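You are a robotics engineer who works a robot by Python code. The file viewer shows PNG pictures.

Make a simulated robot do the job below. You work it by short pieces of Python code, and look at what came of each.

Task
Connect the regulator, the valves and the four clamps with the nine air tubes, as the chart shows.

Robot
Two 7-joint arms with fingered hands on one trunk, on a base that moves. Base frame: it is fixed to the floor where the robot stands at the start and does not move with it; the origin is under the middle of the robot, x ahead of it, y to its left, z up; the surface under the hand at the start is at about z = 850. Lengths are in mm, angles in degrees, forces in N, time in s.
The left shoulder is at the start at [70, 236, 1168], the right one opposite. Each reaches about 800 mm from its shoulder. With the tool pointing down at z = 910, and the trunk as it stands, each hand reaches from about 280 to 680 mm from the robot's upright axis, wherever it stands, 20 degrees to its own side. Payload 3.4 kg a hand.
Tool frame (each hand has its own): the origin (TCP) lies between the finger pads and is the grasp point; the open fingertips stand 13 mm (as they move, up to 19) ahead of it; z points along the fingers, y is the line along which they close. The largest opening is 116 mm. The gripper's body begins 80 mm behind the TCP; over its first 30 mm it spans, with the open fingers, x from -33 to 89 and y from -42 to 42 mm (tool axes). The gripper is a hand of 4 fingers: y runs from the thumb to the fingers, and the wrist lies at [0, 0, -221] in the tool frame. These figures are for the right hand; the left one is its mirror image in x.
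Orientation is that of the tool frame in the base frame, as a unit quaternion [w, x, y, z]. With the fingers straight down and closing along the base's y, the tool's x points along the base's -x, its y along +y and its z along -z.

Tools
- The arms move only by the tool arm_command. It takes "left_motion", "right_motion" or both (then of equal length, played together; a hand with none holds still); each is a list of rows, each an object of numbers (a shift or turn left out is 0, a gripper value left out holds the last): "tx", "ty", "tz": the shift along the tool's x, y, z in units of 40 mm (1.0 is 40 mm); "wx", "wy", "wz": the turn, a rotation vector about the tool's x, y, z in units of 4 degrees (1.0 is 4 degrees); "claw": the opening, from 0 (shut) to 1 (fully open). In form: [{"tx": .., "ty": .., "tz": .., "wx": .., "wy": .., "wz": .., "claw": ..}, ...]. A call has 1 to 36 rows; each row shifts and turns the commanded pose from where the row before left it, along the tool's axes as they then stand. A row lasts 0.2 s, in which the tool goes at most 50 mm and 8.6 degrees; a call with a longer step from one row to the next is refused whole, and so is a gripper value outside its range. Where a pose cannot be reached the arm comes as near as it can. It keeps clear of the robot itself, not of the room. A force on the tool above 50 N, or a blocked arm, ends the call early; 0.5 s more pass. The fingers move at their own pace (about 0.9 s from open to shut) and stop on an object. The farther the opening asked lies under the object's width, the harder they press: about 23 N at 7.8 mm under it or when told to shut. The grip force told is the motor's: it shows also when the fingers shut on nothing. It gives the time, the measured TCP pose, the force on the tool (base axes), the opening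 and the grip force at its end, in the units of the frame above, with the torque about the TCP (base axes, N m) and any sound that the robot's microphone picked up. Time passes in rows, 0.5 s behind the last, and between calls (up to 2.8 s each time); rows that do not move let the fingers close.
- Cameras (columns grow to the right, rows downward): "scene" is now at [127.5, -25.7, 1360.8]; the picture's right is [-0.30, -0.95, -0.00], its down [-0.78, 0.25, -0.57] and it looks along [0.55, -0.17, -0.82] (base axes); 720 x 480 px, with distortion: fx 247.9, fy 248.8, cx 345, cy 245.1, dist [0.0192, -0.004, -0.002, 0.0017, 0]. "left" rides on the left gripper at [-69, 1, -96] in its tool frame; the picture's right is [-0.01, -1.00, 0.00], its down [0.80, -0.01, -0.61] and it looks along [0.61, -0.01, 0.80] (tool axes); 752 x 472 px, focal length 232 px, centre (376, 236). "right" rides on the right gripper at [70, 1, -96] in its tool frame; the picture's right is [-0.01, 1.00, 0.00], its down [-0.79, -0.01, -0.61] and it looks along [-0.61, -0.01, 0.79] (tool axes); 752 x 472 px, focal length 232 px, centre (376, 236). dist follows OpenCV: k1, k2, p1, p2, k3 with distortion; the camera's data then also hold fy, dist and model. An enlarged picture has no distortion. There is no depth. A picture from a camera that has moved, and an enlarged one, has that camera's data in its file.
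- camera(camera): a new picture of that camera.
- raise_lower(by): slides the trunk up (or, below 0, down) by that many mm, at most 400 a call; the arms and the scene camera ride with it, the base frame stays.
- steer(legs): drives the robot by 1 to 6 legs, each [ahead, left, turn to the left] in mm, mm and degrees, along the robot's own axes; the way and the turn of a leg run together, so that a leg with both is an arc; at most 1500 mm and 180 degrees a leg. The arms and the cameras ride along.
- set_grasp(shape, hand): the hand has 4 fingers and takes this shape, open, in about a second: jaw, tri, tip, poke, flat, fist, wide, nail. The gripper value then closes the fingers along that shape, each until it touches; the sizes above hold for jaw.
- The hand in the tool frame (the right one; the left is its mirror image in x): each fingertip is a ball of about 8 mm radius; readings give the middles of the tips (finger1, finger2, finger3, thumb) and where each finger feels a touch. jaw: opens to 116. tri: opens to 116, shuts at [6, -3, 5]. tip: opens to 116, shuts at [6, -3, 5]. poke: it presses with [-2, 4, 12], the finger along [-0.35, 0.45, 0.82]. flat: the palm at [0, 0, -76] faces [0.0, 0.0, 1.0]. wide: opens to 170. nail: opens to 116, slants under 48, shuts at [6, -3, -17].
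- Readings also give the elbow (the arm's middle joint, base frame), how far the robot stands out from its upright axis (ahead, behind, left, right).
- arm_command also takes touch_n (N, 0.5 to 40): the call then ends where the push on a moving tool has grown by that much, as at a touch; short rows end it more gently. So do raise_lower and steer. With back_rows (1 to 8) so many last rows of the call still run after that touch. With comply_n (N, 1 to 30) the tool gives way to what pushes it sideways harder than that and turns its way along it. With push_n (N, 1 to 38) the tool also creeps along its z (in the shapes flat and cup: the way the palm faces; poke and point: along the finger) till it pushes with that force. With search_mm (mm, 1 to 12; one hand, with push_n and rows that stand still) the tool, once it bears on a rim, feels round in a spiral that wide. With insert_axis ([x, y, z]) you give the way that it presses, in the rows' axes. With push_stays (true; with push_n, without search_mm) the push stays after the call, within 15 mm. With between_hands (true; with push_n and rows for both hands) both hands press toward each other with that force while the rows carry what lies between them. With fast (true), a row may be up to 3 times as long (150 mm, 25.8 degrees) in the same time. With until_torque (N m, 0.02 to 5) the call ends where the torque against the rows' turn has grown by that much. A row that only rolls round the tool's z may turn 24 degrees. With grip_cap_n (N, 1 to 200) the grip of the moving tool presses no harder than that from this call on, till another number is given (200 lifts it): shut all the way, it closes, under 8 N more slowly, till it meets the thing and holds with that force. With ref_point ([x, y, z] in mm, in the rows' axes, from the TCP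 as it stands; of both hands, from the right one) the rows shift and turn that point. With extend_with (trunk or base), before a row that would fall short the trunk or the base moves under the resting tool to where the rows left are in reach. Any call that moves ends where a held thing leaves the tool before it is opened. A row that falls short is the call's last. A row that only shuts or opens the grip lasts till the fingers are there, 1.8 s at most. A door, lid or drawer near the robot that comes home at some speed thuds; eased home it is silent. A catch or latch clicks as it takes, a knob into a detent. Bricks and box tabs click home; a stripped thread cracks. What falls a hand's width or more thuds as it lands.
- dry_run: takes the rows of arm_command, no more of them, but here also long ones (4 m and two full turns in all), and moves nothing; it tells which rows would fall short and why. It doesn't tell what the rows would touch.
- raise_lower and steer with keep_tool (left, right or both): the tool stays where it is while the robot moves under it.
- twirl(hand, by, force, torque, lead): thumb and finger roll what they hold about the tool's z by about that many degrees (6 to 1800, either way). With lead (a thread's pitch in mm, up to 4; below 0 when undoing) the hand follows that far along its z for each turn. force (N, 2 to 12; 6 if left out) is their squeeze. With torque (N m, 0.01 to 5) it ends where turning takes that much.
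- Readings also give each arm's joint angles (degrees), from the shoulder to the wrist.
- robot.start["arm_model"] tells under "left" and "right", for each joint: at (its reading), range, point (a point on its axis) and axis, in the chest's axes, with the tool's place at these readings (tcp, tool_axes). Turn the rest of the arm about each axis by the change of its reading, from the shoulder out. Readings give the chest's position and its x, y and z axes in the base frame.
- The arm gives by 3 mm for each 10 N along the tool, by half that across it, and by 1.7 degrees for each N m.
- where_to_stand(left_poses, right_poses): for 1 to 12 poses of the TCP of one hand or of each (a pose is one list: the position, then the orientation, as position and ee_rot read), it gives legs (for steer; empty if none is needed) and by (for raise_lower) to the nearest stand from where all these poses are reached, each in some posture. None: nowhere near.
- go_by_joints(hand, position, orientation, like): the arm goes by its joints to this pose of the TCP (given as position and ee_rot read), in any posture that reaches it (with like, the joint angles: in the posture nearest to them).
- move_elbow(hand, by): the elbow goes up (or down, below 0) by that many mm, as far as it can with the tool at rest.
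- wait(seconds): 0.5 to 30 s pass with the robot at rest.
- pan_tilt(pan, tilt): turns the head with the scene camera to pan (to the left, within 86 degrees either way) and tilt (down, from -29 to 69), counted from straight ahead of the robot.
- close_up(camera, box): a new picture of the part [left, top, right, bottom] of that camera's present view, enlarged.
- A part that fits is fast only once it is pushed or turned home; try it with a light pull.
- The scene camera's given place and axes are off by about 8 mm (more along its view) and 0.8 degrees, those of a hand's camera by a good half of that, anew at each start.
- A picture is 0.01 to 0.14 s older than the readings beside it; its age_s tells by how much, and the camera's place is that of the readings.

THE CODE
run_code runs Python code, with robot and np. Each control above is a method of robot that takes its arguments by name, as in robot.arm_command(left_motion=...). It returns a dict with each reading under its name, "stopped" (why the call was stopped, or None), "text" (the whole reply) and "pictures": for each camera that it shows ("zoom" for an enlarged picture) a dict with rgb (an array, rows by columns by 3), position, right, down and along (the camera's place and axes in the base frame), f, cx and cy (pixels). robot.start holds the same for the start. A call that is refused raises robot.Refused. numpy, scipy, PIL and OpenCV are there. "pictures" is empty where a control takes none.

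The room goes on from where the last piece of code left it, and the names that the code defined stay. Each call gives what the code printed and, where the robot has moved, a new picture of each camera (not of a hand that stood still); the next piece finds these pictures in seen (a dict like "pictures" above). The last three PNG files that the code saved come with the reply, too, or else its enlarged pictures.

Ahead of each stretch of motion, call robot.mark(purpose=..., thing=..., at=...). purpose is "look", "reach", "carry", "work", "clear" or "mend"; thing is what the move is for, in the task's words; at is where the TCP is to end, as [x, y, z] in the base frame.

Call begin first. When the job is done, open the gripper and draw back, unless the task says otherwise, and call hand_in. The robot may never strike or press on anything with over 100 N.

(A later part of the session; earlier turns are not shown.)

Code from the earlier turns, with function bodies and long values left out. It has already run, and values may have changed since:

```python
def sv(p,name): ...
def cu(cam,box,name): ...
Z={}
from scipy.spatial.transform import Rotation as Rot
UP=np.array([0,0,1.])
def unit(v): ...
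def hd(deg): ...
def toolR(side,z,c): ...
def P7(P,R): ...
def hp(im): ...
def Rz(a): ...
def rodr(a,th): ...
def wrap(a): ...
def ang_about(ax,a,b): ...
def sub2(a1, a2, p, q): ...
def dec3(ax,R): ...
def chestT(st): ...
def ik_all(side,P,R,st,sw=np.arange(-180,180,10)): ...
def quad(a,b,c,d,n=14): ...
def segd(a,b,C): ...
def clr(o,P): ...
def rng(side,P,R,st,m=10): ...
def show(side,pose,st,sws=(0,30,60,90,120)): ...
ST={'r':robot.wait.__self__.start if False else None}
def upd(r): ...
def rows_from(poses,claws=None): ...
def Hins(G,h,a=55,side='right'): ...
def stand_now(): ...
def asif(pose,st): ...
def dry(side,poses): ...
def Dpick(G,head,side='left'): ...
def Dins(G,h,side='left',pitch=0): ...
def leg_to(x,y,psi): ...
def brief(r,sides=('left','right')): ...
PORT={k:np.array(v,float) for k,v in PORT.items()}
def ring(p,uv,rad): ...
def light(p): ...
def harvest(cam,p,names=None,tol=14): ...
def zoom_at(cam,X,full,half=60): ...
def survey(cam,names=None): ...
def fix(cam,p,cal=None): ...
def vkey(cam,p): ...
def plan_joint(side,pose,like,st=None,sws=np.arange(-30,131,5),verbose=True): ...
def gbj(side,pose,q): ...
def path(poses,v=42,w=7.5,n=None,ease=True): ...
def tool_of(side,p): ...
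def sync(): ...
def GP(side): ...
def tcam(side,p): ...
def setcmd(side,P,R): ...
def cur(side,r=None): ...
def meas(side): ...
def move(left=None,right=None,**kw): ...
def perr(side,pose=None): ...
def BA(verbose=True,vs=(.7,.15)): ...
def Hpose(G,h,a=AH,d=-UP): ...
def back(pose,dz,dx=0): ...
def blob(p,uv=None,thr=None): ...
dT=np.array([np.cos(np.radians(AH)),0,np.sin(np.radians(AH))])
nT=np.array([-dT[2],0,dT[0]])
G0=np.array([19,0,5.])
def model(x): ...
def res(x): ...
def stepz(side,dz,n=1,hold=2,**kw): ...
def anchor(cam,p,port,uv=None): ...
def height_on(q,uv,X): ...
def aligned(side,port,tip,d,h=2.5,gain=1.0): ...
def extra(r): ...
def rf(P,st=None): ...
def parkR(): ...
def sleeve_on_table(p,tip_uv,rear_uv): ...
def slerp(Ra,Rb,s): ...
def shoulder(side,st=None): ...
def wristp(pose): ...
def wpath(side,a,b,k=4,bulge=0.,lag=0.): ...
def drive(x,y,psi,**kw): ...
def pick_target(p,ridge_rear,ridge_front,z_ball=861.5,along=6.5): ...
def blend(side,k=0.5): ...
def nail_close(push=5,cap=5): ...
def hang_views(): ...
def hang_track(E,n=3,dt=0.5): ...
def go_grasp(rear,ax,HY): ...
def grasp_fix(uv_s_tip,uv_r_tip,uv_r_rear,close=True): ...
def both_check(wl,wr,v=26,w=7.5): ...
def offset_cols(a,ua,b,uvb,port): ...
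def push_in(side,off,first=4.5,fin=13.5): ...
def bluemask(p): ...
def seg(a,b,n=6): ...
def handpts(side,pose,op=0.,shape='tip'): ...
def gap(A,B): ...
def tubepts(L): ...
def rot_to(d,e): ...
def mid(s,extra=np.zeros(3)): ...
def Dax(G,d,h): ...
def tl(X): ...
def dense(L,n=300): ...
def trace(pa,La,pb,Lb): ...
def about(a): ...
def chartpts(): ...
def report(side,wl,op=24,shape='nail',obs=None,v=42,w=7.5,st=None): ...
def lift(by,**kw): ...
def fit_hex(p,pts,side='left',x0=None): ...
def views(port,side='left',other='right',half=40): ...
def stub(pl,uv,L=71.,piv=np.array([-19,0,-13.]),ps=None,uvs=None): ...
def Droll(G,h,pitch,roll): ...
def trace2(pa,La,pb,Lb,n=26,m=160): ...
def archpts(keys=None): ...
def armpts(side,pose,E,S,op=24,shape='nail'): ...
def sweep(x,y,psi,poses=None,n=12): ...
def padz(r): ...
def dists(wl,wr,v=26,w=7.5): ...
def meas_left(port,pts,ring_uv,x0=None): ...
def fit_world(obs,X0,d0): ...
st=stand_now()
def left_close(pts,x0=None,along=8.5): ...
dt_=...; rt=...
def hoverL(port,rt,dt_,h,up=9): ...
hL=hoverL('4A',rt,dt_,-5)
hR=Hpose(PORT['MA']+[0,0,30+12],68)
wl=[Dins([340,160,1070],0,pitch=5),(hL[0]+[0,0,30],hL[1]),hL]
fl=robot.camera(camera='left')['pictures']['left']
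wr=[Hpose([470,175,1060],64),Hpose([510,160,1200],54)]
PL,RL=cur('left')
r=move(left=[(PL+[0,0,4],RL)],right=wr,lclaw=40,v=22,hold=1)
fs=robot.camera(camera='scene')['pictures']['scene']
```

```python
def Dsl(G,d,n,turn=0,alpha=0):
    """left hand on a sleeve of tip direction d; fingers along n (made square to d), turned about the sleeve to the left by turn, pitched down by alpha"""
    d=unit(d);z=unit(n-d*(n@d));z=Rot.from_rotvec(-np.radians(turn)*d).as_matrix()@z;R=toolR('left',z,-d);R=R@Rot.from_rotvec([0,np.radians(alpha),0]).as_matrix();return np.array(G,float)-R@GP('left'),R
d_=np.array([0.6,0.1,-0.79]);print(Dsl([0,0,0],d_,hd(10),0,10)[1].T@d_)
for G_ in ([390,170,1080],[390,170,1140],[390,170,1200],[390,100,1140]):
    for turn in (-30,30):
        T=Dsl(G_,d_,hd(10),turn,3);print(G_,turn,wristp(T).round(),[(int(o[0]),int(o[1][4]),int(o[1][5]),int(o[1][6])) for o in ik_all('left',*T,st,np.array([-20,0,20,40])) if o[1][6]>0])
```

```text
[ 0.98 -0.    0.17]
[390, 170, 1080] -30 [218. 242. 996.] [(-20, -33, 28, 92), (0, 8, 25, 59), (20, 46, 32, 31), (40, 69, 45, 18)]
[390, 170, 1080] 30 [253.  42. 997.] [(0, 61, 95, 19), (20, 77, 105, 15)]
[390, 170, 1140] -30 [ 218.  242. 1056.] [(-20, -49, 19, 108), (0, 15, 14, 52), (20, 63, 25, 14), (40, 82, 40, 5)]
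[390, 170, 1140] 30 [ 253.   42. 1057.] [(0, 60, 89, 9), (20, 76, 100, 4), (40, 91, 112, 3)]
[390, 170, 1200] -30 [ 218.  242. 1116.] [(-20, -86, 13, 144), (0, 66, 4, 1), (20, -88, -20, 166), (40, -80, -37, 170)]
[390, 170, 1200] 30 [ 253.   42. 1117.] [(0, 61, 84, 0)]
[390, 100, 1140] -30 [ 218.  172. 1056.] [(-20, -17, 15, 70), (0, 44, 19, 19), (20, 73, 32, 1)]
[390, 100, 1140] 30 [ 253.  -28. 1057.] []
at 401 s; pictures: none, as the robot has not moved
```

```python
wr=[Hpose([545,150,1335],46)];wl=[Dins([305,160,975],-10,pitch=14),Dins([312,178,1025],-22,pitch=-4)]
print([gap(handpts('left',p,40,'nail'),archpts()).round() for p in path([cur('left')]+wl,12,3)])
r=move(left=wl,right=wr,lclaw=34,v=14,w=3.5,hold=0);brief(r)
upd(robot.wait(seconds=2.5))
fs=robot.camera(camera='scene')['pictures']['scene'];Z['s']=zoom_at('scene',np.array([385,175,1120.]),fs,30);sv(Z['s'],'a.png')
```

```text
[np.float64(33.0), np.float64(37.0), np.float64(47.0), np.float64(53.0), np.float64(54.0), np.float64(52.0), np.float64(48.0), np.float64(45.0), np.float64(42.0), np.float64(39.0), np.float64(39.0), np.float64(38.0)]
t 404.7 stopped: None | base [-53.0, 127.9, 9.4] chest z 1274.8
  left [326.4, 171.1, 1046.5] F [0.3, 0.0, 0.4] w 33.9 gf 0.1 q [-26.  18. -41. 128. -86. -12. 171.] E [-129.  425. 1030.]
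  right [551.8, 156.2, 1351.9] F [-1.0, -0.8, -1.3] w 9.1 gf 23.5 q [ 97.  27. -54.  80.  78. -89. -76.] E [ 320. -150. 1322.]
  > right_touch: [[18.6, 7.3, 3.8], -, -, [17.6, -5.0, 2.4]]
  > left joints allow a turn about the tool's z of: [350.0, -250.0]
  > right joints allow a turn about the tool's z of: [260.0, -90.0]
at 407 s; pictures: scene, right, left, a.png
```

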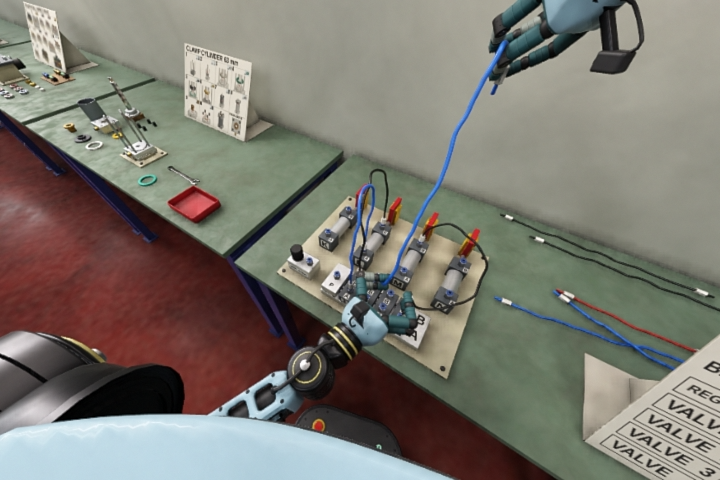

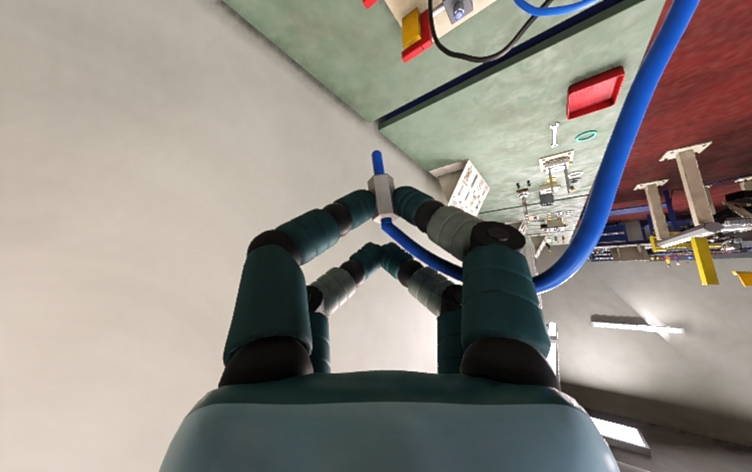

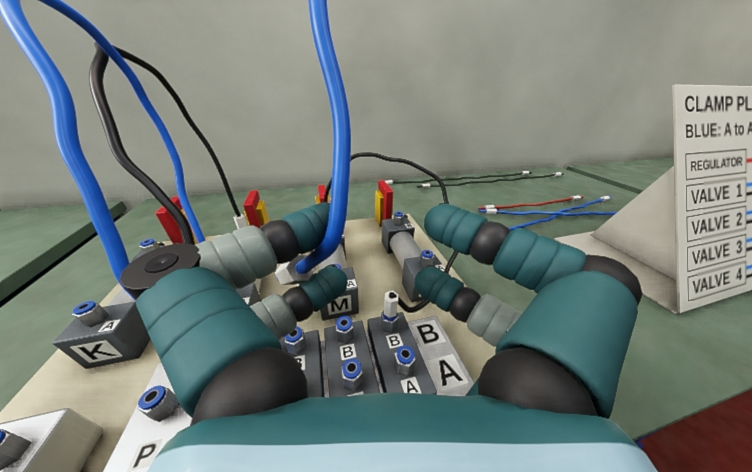

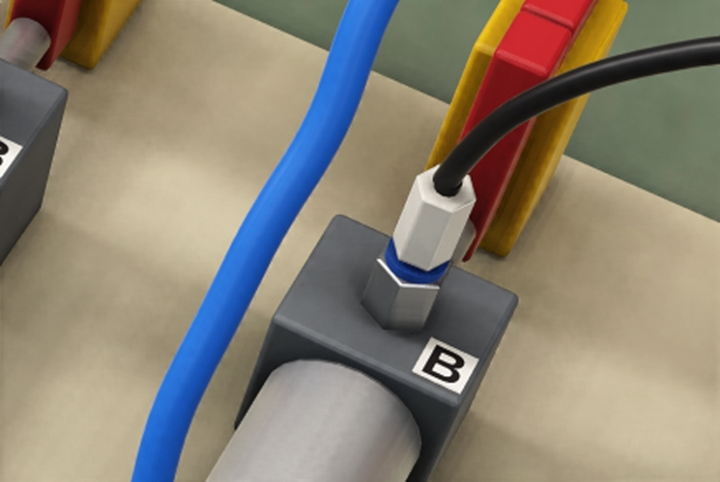

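```python
wr=[Hpose([490,160,1345],46),Hpose([470,160,1375],46)];wl=[Dins([332,196,1032],-22,pitch=-4)]
print([gap(handpts('left',p,40,'nail'),archpts()).round() for p in path([cur('left')]+wl,12,3)])
r=move(left=wl,right=wr,lclaw=42,v=12,w=3.5,hold=0);brief(r)
upd(robot.wait(seconds=1.5))
fs=robot.camera(camera='scene')['pictures']['scene'];Z['s']=zoom_at('scene',np.array([365,185,1060.]),fs,40);sv(Z['s'],'a.png')
```

```text
[np.float64(38.0), np.float64(34.0), np.float64(27.0), np.float64(19.0), np.float64(15.0)]
t 410.4 stopped: None | base [-53.0, 127.9, 9.4] chest z 1274.8
  left [345.1, 188.6, 1052.0] F [-0.6, -0.6, 0.3] w 41.8 gf 0.1 q [-25.  18. -36. 128. -68.  -9. 156.] E [-124.  425. 1025.]
  right [476.5, 166.7, 1391.6] F [-0.6, -0.1, -0.5] w 9.1 gf 23.0 q [102.  27. -51.  90.  81. -97. -64.] E [ 313. -150. 1344.]
  > right_touch: [[18.3, 6.7, 4.2], -, -, [18.1, -5.5, 2.3]]
  > left joints allow a turn about the tool's z of: [360.0, -170.0]
  > right joints allow a turn about the tool's z of: [240.0, -100.0]
at 413 s; pictures: scene, right, left, a.png
```

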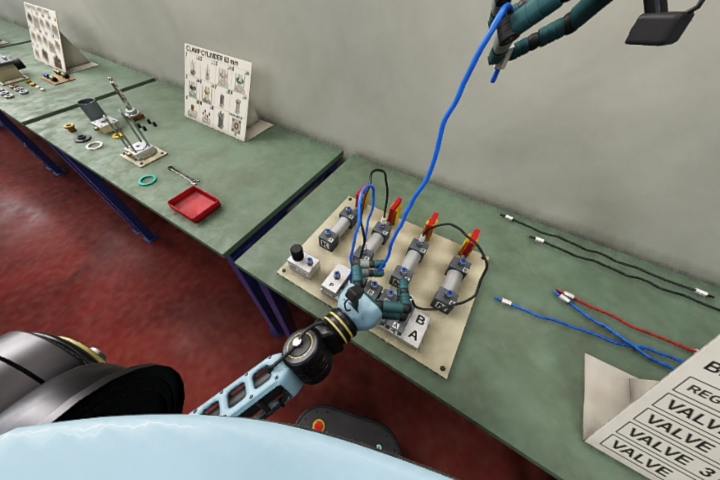

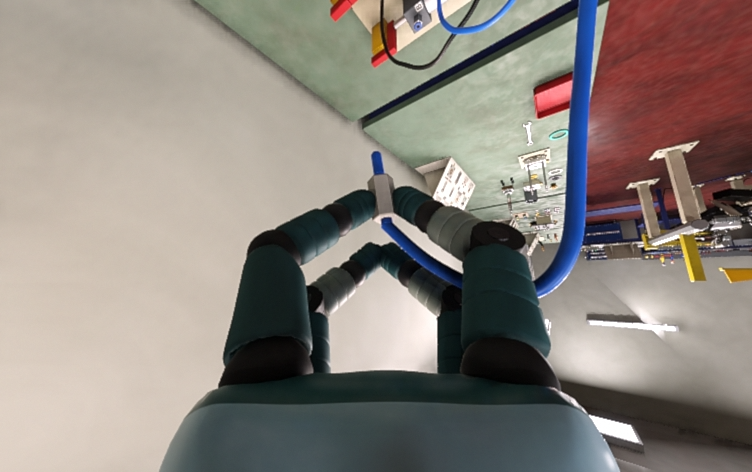

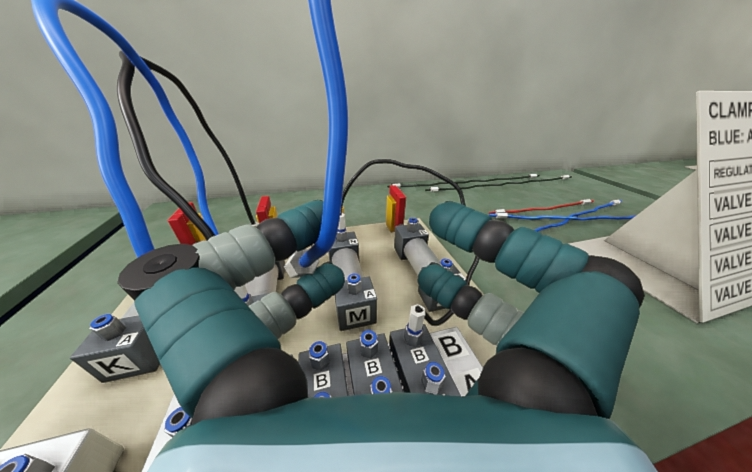

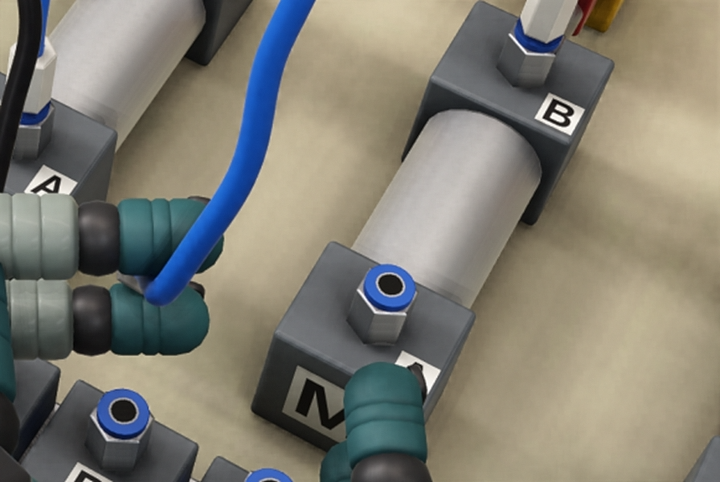

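```python
wr=[Hpose([490,115,1378],56)];wl=[Dins([328,186,1036],-22,pitch=-4),Dins([292,186,1040],-22,pitch=-4)]
print([gap(handpts('left',p,85,'tip'),archpts()).round() for p in path([cur('left')]+wl,12,3)],np.linalg.norm(wristp(wl[-1])-shoulder('left')))
r=move(left=wl,right=wr,lclaw=90,v=8,w=3,hold=0);brief(r)
upd(robot.wait(seconds=1.5))
fs=robot.camera(camera='scene')['pictures']['scene'];Z['s']=zoom_at('scene',np.array([375,175,1060.]),fs,40);sv(Z['s'],'a.png')
```

```text
[np.float64(10.0), np.float64(16.0), np.float64(24.0), np.float64(30.0), np.float64(36.0), np.float64(44.0), np.float64(48.0)] 285.17875844150086
t 417.8 stopped: None | base [-53.0, 127.9, 9.4] chest z 1275.2
  left [305.4, 179.4, 1060.3] F [0.1, 0.6, 0.9] w 91.2 gf 0.1 q [-39.  10. -34. 133. -69.   0. 145.] E [-183.  379. 1053.]
  right [494.8, 122.7, 1395.0] F [0.1, 0.2, -0.7] w 9.1 gf 23.4 q [ 98.  32. -46.  86.  87. -97. -82.] E [ 312. -176. 1333.]
  > right_touch: [[18.1, 7.2, 3.6], -, -, [17.9, -5.0, 3.3]]
  > left joints allow a turn about the tool's z of: [360.0, -260.0]
  > right joints allow a turn about the tool's z of: [250.0, -90.0]
at 419 s; pictures: scene, right, left, a.png
```

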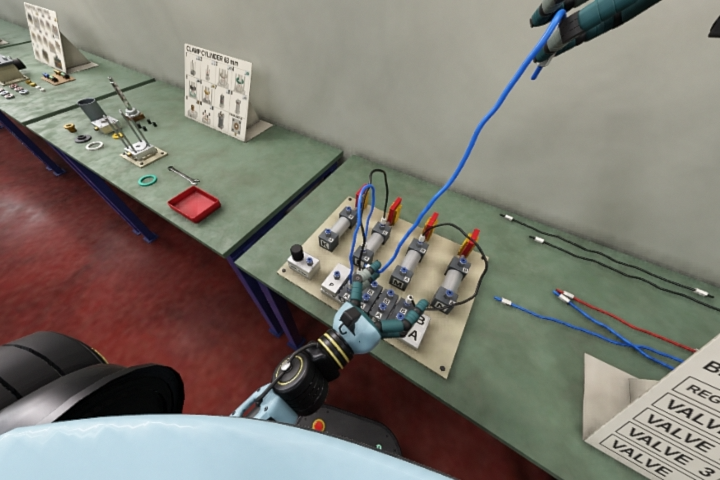

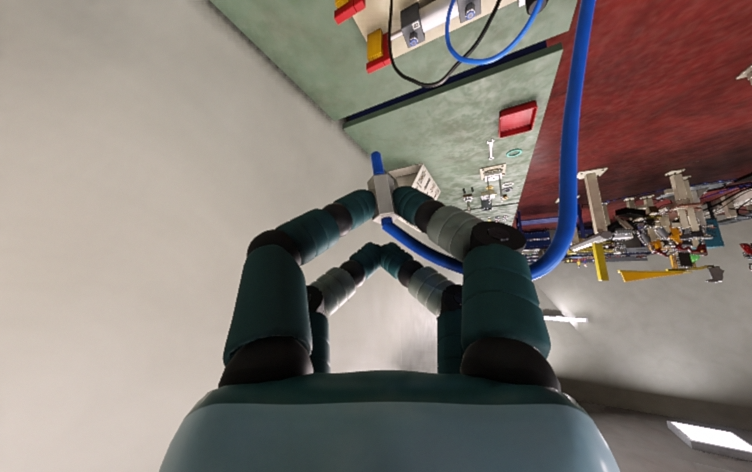

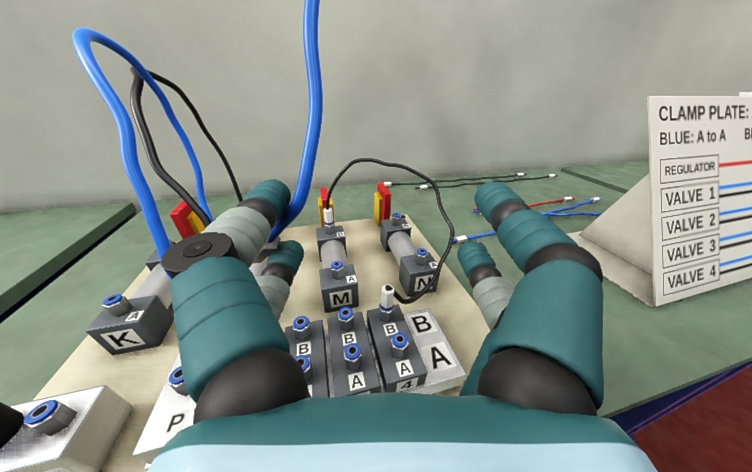

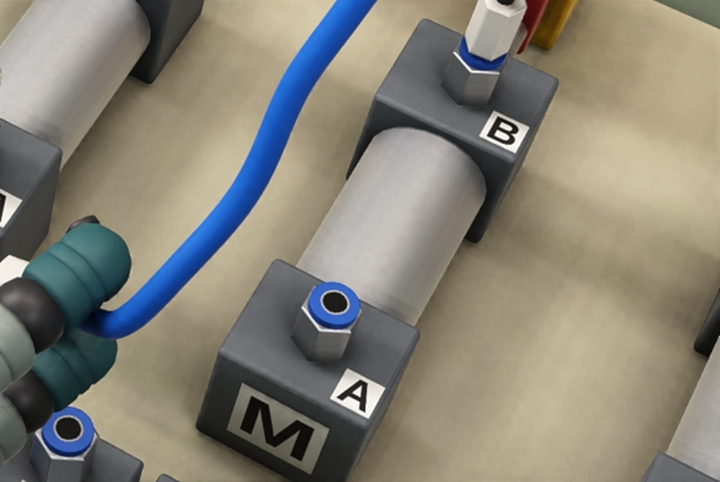

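```python
Z['l']=cu('left',[215,175,335,300],'a.png');Z['s']=cu('scene',[335,245,405,300],'b.png');print(ST['r']['left_fingertips'],ST['r'].get('left_touch'))
Pt,Rt=tool_of('left',Z['l']);print([(Pt+Rt@np.array(f)).round() for f in ST['r']['left_fingertips']])
```

```text
[[-19.0, 53.5, 4.5], [19.1, 52.9, 4.6], [19.2, -52.7, 5.1], [-18.7, -53.0, 4.9]] None
[array([ 328.,  228., 1079.]), array([ 331.,  226., 1041.]), array([ 292.,  128., 1041.]), array([ 289.,  129., 1079.])]
at 419 s; pictures: a.png, b.png
```

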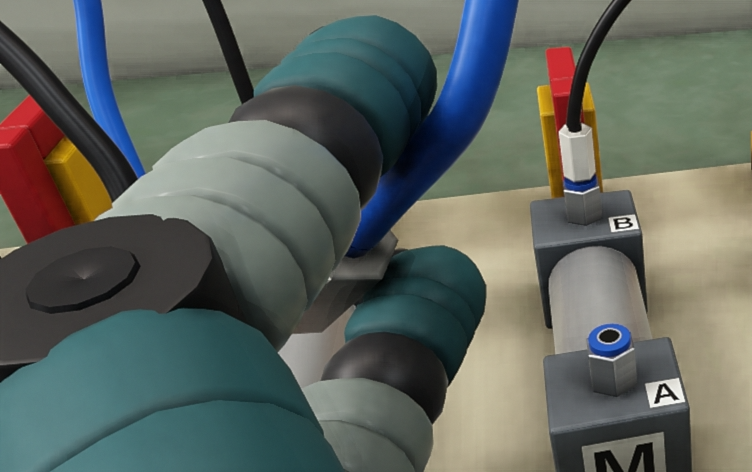

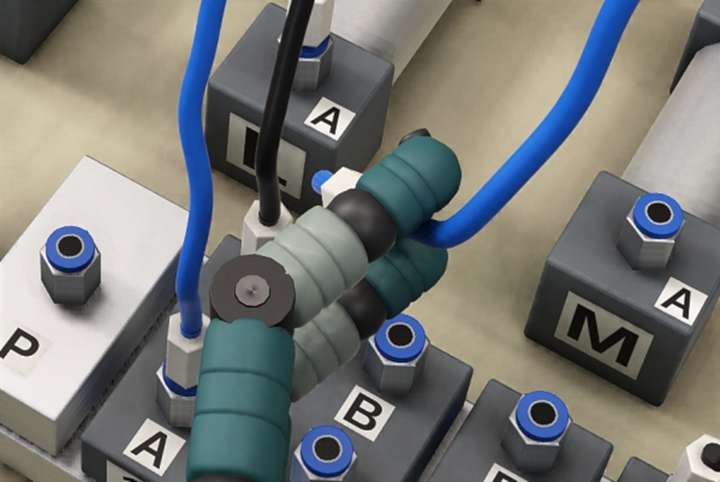

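```python
P,R=cur('left');T=(P-30*hd(-10)+[0,4,4],R);print(np.linalg.norm(wristp(T)-shoulder('left')),wristp(T))
r=move(left=[T],v=8,w=3,hold=0);brief(r,['left'])
upd(robot.wait(seconds=1.5))
fs=robot.camera(camera='scene')['pictures']['scene'];Z['s']=zoom_at('scene',np.array([375,175,1060.]),fs,40);sv(Z['s'],'a.png')
```

```text
266.9020964899813 [  72.36  272.01 1048.71]
t 420.9 stopped: None | base [-53.0, 127.9, 9.4] chest z 1275.2
  left [276.3, 187.5, 1064.0] F [0.6, -0.6, 0.7] w 90.5 gf 0.0 q [-50.   7. -30. 137. -68.   8. 140.] E [-221.  361. 1080.]
  > right_touch: [[17.8, 7.0, 3.0], -, -, [17.9, -4.9, 3.0]]
  > left joints allow a turn about the tool's z of: [210.0, -170.0]
at 423 s; pictures: scene, left, a.png
```

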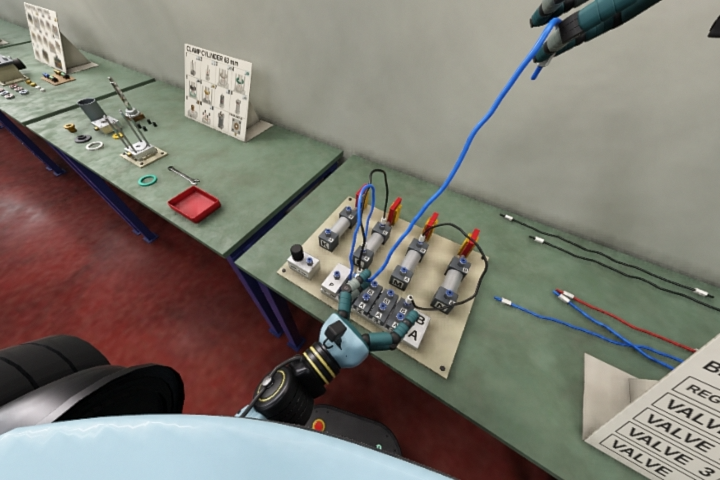

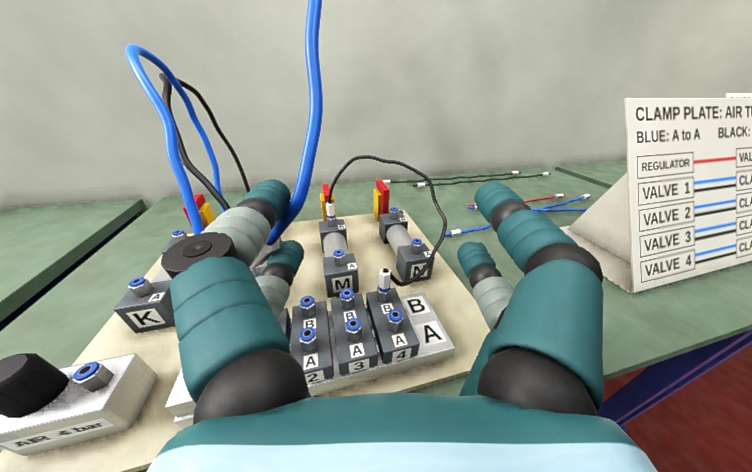

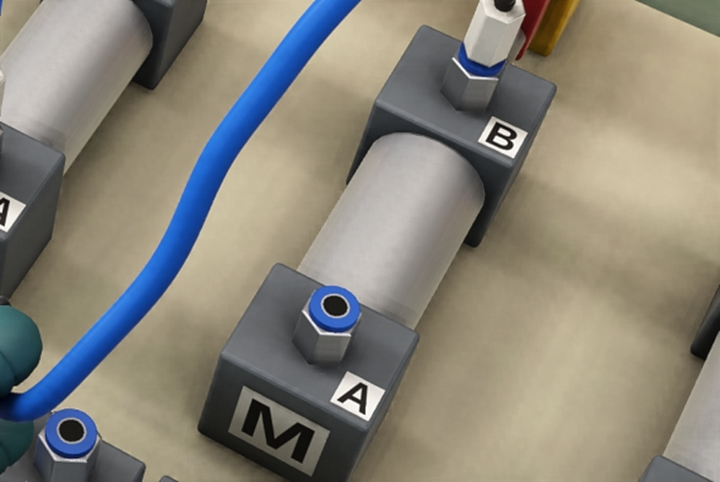

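```python
P,R=cur('right');T=(P+[25,-15,40],R)
r=move(right=[T],v=5,touch_n=2.5,hold=2);brief(r,['right']);print(r.get('right_mean force'),r['left_ft_force'])
fs=robot.camera(camera='scene')['pictures']['scene'];Z['s']=zoom_at('scene',np.array([345,195,1080.]),fs,50);sv(Z['s'],'a.png');sv(robot.camera(camera='left')['pictures']['left'],'b.png')
```

```text
t 425.4 stopped: None | base [-53.0, 127.9, 9.4] chest z 1275.2
  right [519.5, 106.7, 1435.8] F [-0.2, 0.1, 0.2] w 9.1 gf 22.4 q [ 105.   27.  -46.   70.   86. -100.  -89.] E [ 308. -155. 1360.]
  > right_touch: [[18.1, 7.5, 2.7], -, -, [18.5, -5.5, 1.9]]
  > right joints allow a turn about the tool's z of: [260.0, -80.0]
[0.31, 0.16, -0.09] [0.5, -1.1, -0.4]
at 426 s; pictures: scene, right, a.png, b.png
```

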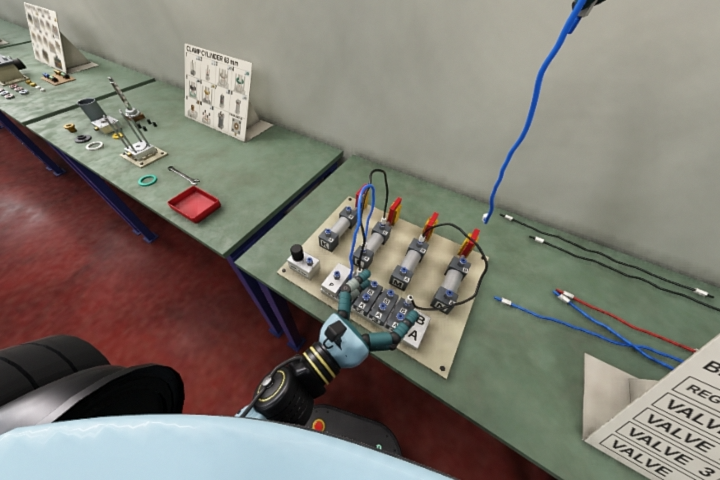

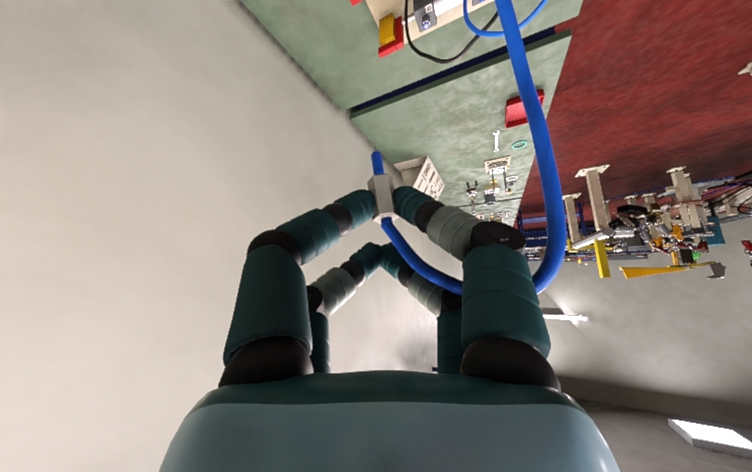

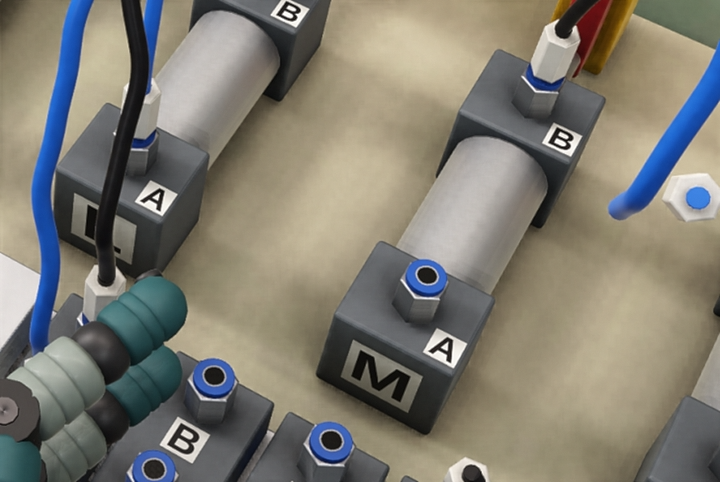

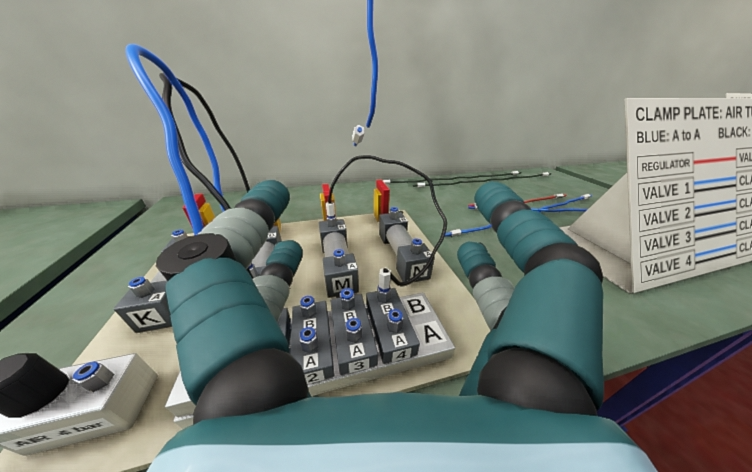

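```python
upd(robot.wait(seconds=4))
for i in range(3):
    fl=robot.camera(camera='left')['pictures']['left'];fs=robot.camera(camera='scene')['pictures']['scene']
    Z['l']=zoom_at('left',np.array([430,160,1100.]),fl,70);Z['s']=zoom_at('scene',np.array([430,160,1100.]),fs,45)
    m=bluemask(fl) if False else None
    sv(Z['l'],'abc'[i]+'.png')
    if i<2: upd(robot.wait(seconds=0.6))
sv(Z['s'],'a.png')
```

```text
at 436 s; pictures: scene, b.png, c.png, a.png
```

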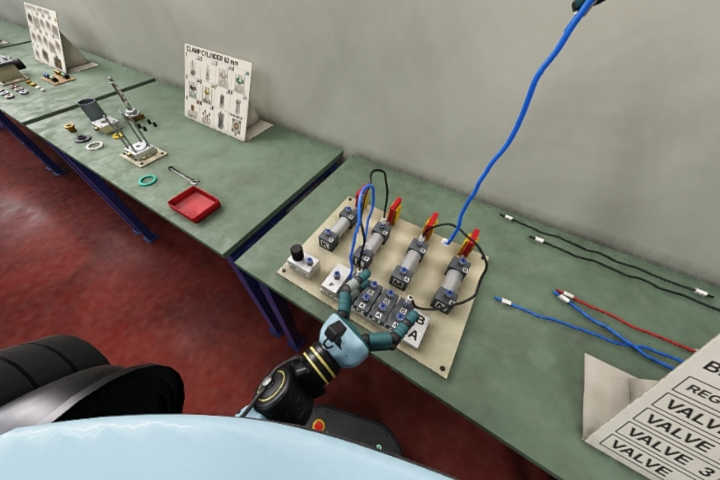

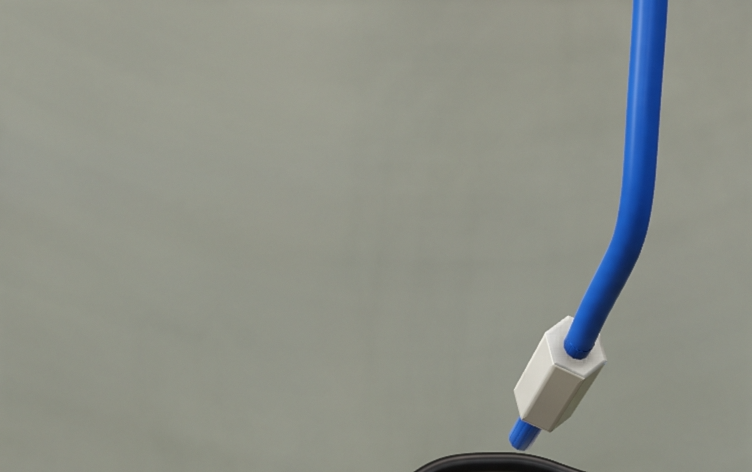

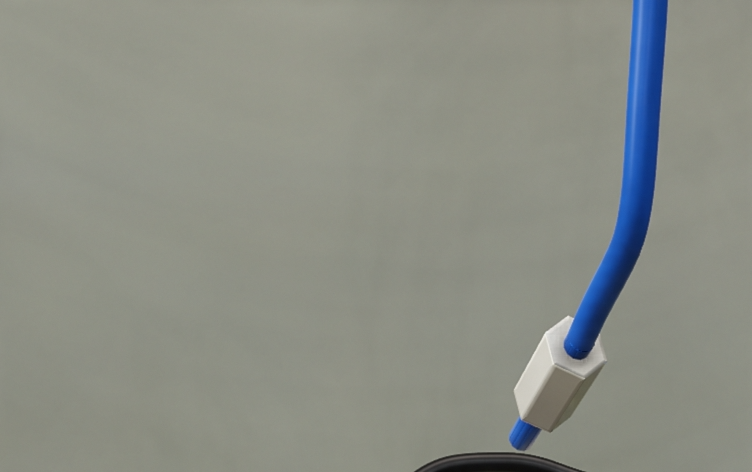

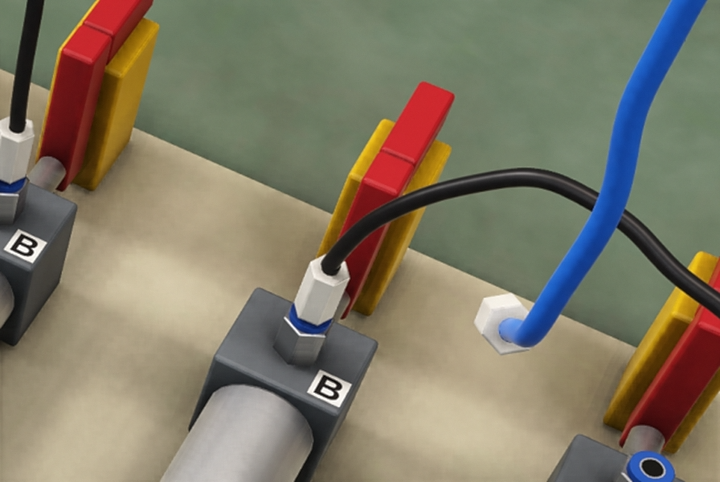

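```python
import inspect
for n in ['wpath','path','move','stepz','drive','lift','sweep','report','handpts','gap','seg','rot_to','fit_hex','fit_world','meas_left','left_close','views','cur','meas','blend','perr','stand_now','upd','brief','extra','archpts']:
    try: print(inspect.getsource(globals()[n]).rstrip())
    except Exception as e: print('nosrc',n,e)
print(G0,dT,nT, GP('left'), GP('right'))
```

```text
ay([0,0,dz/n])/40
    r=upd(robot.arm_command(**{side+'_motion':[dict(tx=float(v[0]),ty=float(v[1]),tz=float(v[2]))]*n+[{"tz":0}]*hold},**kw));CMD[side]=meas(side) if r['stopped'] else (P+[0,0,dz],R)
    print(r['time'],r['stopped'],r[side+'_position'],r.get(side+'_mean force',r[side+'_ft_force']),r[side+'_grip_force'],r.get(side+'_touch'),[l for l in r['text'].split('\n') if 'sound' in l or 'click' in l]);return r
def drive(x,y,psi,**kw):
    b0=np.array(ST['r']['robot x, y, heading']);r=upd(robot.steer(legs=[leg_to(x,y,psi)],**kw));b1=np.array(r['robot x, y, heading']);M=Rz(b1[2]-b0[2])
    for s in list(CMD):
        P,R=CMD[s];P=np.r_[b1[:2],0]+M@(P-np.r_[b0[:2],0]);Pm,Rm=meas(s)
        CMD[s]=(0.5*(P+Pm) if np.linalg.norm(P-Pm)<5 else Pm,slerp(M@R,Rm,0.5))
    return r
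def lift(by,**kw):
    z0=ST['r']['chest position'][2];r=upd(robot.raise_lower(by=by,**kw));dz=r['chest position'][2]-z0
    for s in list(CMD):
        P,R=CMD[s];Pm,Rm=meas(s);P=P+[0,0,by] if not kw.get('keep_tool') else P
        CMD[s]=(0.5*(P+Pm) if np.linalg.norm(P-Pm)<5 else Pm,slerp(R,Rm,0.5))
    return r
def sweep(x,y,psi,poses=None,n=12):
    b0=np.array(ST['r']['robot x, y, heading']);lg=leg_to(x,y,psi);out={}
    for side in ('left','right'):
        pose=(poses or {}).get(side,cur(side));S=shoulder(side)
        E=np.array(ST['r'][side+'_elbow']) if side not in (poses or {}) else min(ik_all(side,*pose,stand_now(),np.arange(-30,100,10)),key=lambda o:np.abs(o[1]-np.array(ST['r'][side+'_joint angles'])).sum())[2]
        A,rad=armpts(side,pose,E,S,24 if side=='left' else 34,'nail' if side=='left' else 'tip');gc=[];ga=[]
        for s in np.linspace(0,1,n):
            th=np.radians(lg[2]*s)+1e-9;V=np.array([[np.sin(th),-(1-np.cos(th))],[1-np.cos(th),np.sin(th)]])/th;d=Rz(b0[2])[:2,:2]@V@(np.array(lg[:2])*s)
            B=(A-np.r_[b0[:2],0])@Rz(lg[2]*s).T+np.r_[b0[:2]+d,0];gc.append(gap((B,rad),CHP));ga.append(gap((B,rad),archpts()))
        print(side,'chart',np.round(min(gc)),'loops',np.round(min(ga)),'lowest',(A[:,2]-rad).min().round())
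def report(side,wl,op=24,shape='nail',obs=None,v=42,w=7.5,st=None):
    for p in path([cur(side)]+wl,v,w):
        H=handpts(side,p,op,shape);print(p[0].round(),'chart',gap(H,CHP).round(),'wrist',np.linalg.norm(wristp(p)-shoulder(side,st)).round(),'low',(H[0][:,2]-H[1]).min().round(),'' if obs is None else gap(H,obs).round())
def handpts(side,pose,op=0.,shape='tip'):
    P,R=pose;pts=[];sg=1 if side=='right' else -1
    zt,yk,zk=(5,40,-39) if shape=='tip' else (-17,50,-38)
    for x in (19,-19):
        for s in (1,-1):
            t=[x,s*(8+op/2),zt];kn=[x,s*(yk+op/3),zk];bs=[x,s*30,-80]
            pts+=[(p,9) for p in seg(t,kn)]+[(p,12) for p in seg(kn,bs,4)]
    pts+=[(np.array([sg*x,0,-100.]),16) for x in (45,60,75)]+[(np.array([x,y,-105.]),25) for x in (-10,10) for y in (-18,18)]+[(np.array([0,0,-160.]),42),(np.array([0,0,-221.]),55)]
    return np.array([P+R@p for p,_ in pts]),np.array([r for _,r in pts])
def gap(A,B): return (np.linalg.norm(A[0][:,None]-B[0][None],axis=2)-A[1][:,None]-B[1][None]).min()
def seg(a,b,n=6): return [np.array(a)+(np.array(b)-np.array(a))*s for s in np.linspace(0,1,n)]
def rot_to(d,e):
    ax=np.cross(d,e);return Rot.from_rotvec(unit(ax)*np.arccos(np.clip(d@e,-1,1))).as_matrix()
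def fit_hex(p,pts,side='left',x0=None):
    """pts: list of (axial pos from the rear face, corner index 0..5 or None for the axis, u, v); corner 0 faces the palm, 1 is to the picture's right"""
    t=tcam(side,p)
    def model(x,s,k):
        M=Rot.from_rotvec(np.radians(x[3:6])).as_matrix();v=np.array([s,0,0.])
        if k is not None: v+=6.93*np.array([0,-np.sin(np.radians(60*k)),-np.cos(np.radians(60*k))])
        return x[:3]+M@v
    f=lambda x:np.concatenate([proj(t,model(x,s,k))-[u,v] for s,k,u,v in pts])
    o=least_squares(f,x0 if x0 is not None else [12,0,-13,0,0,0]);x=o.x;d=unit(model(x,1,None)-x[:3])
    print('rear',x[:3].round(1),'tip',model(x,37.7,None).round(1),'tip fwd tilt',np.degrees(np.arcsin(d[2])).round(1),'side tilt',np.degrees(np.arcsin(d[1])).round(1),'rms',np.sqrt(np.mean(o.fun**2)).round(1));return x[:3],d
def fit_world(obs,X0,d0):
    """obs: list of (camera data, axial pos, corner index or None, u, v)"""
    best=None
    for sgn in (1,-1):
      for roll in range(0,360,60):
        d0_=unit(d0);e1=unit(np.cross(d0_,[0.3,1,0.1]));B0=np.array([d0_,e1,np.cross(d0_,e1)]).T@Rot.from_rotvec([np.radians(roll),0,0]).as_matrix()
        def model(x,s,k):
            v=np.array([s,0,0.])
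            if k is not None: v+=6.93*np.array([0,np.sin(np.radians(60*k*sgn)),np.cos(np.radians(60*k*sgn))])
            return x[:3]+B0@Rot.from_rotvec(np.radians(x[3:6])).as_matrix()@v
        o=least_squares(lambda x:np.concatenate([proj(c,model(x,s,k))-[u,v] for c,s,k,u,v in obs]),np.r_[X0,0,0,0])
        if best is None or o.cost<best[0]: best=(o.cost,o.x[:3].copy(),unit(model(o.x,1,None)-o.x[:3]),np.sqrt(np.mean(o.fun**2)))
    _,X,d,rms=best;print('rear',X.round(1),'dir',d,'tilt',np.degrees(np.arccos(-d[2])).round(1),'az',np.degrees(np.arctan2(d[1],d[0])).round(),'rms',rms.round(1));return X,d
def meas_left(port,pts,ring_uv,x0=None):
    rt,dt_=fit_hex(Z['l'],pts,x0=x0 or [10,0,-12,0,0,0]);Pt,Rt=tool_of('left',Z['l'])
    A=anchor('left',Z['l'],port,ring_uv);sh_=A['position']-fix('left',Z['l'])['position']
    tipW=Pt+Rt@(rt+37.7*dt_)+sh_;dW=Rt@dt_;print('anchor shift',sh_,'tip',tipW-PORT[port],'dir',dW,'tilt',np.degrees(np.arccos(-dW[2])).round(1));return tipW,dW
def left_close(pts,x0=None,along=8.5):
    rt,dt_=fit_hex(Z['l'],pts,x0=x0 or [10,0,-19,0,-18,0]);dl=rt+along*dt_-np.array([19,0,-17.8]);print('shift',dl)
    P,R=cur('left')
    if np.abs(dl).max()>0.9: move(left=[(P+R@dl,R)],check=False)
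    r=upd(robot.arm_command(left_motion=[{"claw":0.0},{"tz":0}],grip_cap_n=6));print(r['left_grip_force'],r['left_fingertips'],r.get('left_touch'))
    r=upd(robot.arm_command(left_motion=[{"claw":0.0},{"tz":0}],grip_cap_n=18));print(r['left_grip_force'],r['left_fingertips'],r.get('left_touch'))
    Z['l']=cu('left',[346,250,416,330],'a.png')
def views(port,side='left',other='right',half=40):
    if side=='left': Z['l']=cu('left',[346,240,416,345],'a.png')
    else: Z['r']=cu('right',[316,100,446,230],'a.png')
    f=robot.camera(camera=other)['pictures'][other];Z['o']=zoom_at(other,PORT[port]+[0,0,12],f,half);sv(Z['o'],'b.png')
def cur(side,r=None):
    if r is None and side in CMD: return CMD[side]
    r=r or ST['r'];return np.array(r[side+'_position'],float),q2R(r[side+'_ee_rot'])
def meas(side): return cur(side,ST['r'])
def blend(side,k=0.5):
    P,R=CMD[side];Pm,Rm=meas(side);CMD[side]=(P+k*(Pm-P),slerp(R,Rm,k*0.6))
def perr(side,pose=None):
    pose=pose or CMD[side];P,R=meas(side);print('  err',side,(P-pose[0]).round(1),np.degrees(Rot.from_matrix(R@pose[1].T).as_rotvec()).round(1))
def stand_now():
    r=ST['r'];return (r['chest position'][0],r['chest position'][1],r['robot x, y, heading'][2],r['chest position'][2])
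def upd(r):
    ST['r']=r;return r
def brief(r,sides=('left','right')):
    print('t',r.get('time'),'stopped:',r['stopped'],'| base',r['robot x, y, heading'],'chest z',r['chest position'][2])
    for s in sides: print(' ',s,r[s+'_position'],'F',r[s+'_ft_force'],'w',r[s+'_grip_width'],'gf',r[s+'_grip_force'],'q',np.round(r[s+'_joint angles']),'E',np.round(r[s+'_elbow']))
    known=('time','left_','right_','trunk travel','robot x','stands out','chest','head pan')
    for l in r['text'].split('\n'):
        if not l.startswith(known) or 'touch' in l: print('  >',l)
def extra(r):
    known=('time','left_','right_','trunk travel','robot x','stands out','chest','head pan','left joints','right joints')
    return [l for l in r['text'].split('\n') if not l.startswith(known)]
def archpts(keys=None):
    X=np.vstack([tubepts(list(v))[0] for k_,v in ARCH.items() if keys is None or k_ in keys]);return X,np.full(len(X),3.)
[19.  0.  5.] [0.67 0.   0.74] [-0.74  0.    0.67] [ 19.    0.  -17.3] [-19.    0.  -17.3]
at 436 s; pictures: none, as the robot has not moved
```

```python
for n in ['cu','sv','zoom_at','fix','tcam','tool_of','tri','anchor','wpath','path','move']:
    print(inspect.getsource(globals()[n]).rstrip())
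fs=robot.camera(camera='scene')['pictures']['scene'];fl=robot.camera(camera='left')['pictures']['left'];fr=robot.camera(camera='right')['pictures']['right']
sv(fs,'a.png');sv(fl,'b.png');sv(fr,'c.png')
```

```text
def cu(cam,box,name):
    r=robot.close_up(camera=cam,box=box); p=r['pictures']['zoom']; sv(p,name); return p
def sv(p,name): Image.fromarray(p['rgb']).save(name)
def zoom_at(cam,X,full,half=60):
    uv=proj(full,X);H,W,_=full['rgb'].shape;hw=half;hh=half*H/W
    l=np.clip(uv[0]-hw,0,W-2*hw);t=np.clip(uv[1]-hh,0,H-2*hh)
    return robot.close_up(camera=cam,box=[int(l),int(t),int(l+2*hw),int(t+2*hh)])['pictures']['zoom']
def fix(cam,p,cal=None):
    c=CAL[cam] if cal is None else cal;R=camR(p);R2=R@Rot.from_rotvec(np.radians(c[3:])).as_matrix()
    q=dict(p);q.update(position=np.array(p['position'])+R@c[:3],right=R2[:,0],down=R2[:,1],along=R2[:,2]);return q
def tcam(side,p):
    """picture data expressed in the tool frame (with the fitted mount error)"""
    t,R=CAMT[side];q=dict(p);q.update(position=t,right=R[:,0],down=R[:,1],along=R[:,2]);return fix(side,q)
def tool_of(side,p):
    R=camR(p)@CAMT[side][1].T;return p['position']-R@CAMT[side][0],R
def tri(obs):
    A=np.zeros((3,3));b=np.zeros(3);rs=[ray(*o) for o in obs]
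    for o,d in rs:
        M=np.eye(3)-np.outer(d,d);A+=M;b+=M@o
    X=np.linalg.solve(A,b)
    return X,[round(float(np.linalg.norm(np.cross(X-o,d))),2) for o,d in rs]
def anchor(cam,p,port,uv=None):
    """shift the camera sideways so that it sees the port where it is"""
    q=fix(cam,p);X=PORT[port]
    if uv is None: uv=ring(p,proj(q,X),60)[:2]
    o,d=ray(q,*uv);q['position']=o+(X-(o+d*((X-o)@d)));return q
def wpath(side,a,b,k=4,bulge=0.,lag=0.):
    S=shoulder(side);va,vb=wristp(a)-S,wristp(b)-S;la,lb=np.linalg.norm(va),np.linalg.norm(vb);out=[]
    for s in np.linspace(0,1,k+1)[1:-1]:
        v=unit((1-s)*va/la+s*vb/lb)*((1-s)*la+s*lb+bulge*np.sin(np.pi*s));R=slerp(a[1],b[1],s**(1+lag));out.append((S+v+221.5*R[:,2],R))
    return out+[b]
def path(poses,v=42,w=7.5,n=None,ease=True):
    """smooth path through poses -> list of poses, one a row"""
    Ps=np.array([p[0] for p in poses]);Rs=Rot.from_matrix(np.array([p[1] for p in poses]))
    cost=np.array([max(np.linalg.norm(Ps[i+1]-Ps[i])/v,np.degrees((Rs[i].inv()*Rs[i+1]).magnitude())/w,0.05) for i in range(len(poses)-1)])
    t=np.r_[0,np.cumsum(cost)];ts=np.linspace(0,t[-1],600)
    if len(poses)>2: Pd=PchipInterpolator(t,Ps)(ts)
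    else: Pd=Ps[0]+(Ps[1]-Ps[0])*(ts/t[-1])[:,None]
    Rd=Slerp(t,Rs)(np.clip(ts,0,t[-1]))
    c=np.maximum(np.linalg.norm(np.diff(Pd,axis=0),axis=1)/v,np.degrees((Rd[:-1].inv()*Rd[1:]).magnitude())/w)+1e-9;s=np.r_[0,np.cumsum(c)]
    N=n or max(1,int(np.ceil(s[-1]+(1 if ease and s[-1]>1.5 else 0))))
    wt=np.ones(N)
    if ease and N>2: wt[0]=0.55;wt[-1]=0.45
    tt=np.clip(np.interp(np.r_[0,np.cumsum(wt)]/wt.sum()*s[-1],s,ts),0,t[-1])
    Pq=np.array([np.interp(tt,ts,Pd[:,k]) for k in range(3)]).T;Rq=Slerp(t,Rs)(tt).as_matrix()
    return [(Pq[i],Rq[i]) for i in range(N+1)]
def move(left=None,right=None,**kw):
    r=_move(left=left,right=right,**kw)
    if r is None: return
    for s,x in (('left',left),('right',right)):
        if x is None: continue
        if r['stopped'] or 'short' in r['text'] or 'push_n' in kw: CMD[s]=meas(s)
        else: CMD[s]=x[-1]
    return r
at 436 s; pictures: a.png, b.png, c.png
```

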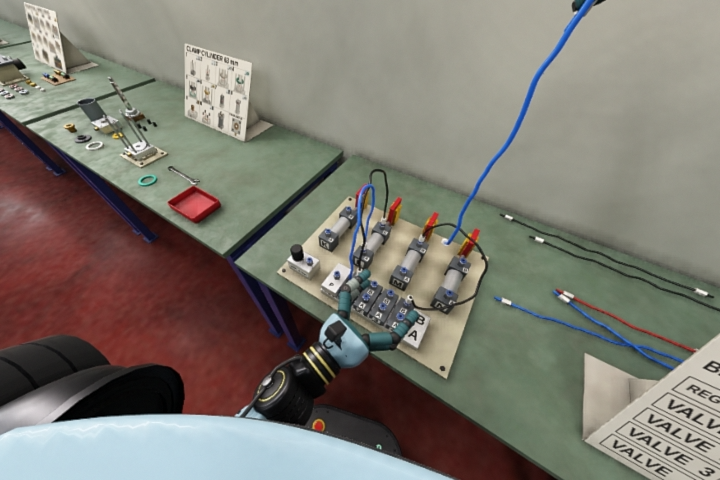

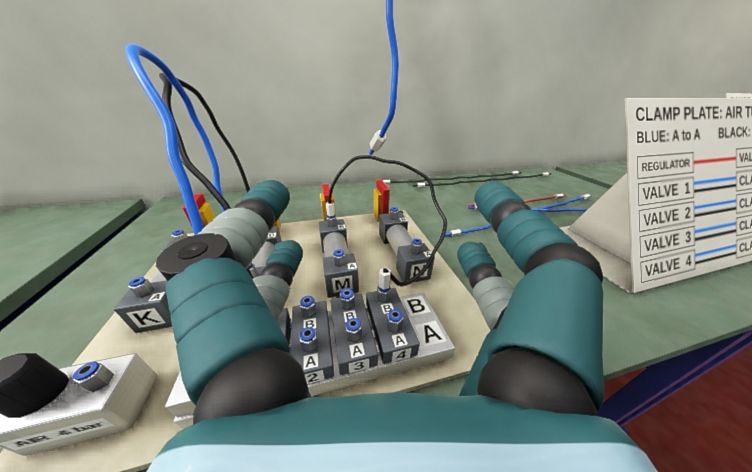

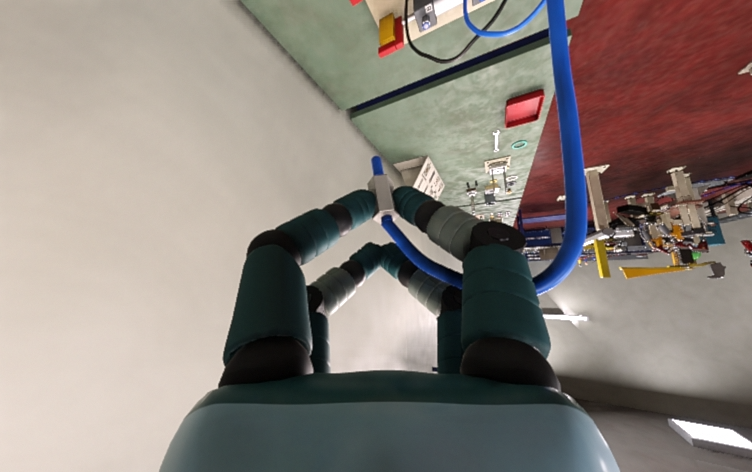

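```python
Z['l']=cu('left',[354,122,402,162],'a.png')
Z['s']=cu('scene',[428,222,470,256],'b.png')
print(Z['l']['rgb'].shape,Z['s']['rgb'].shape)
```

```text
(472, 752, 3) (482, 720, 3)
at 436 s; pictures: a.png, b.png
```

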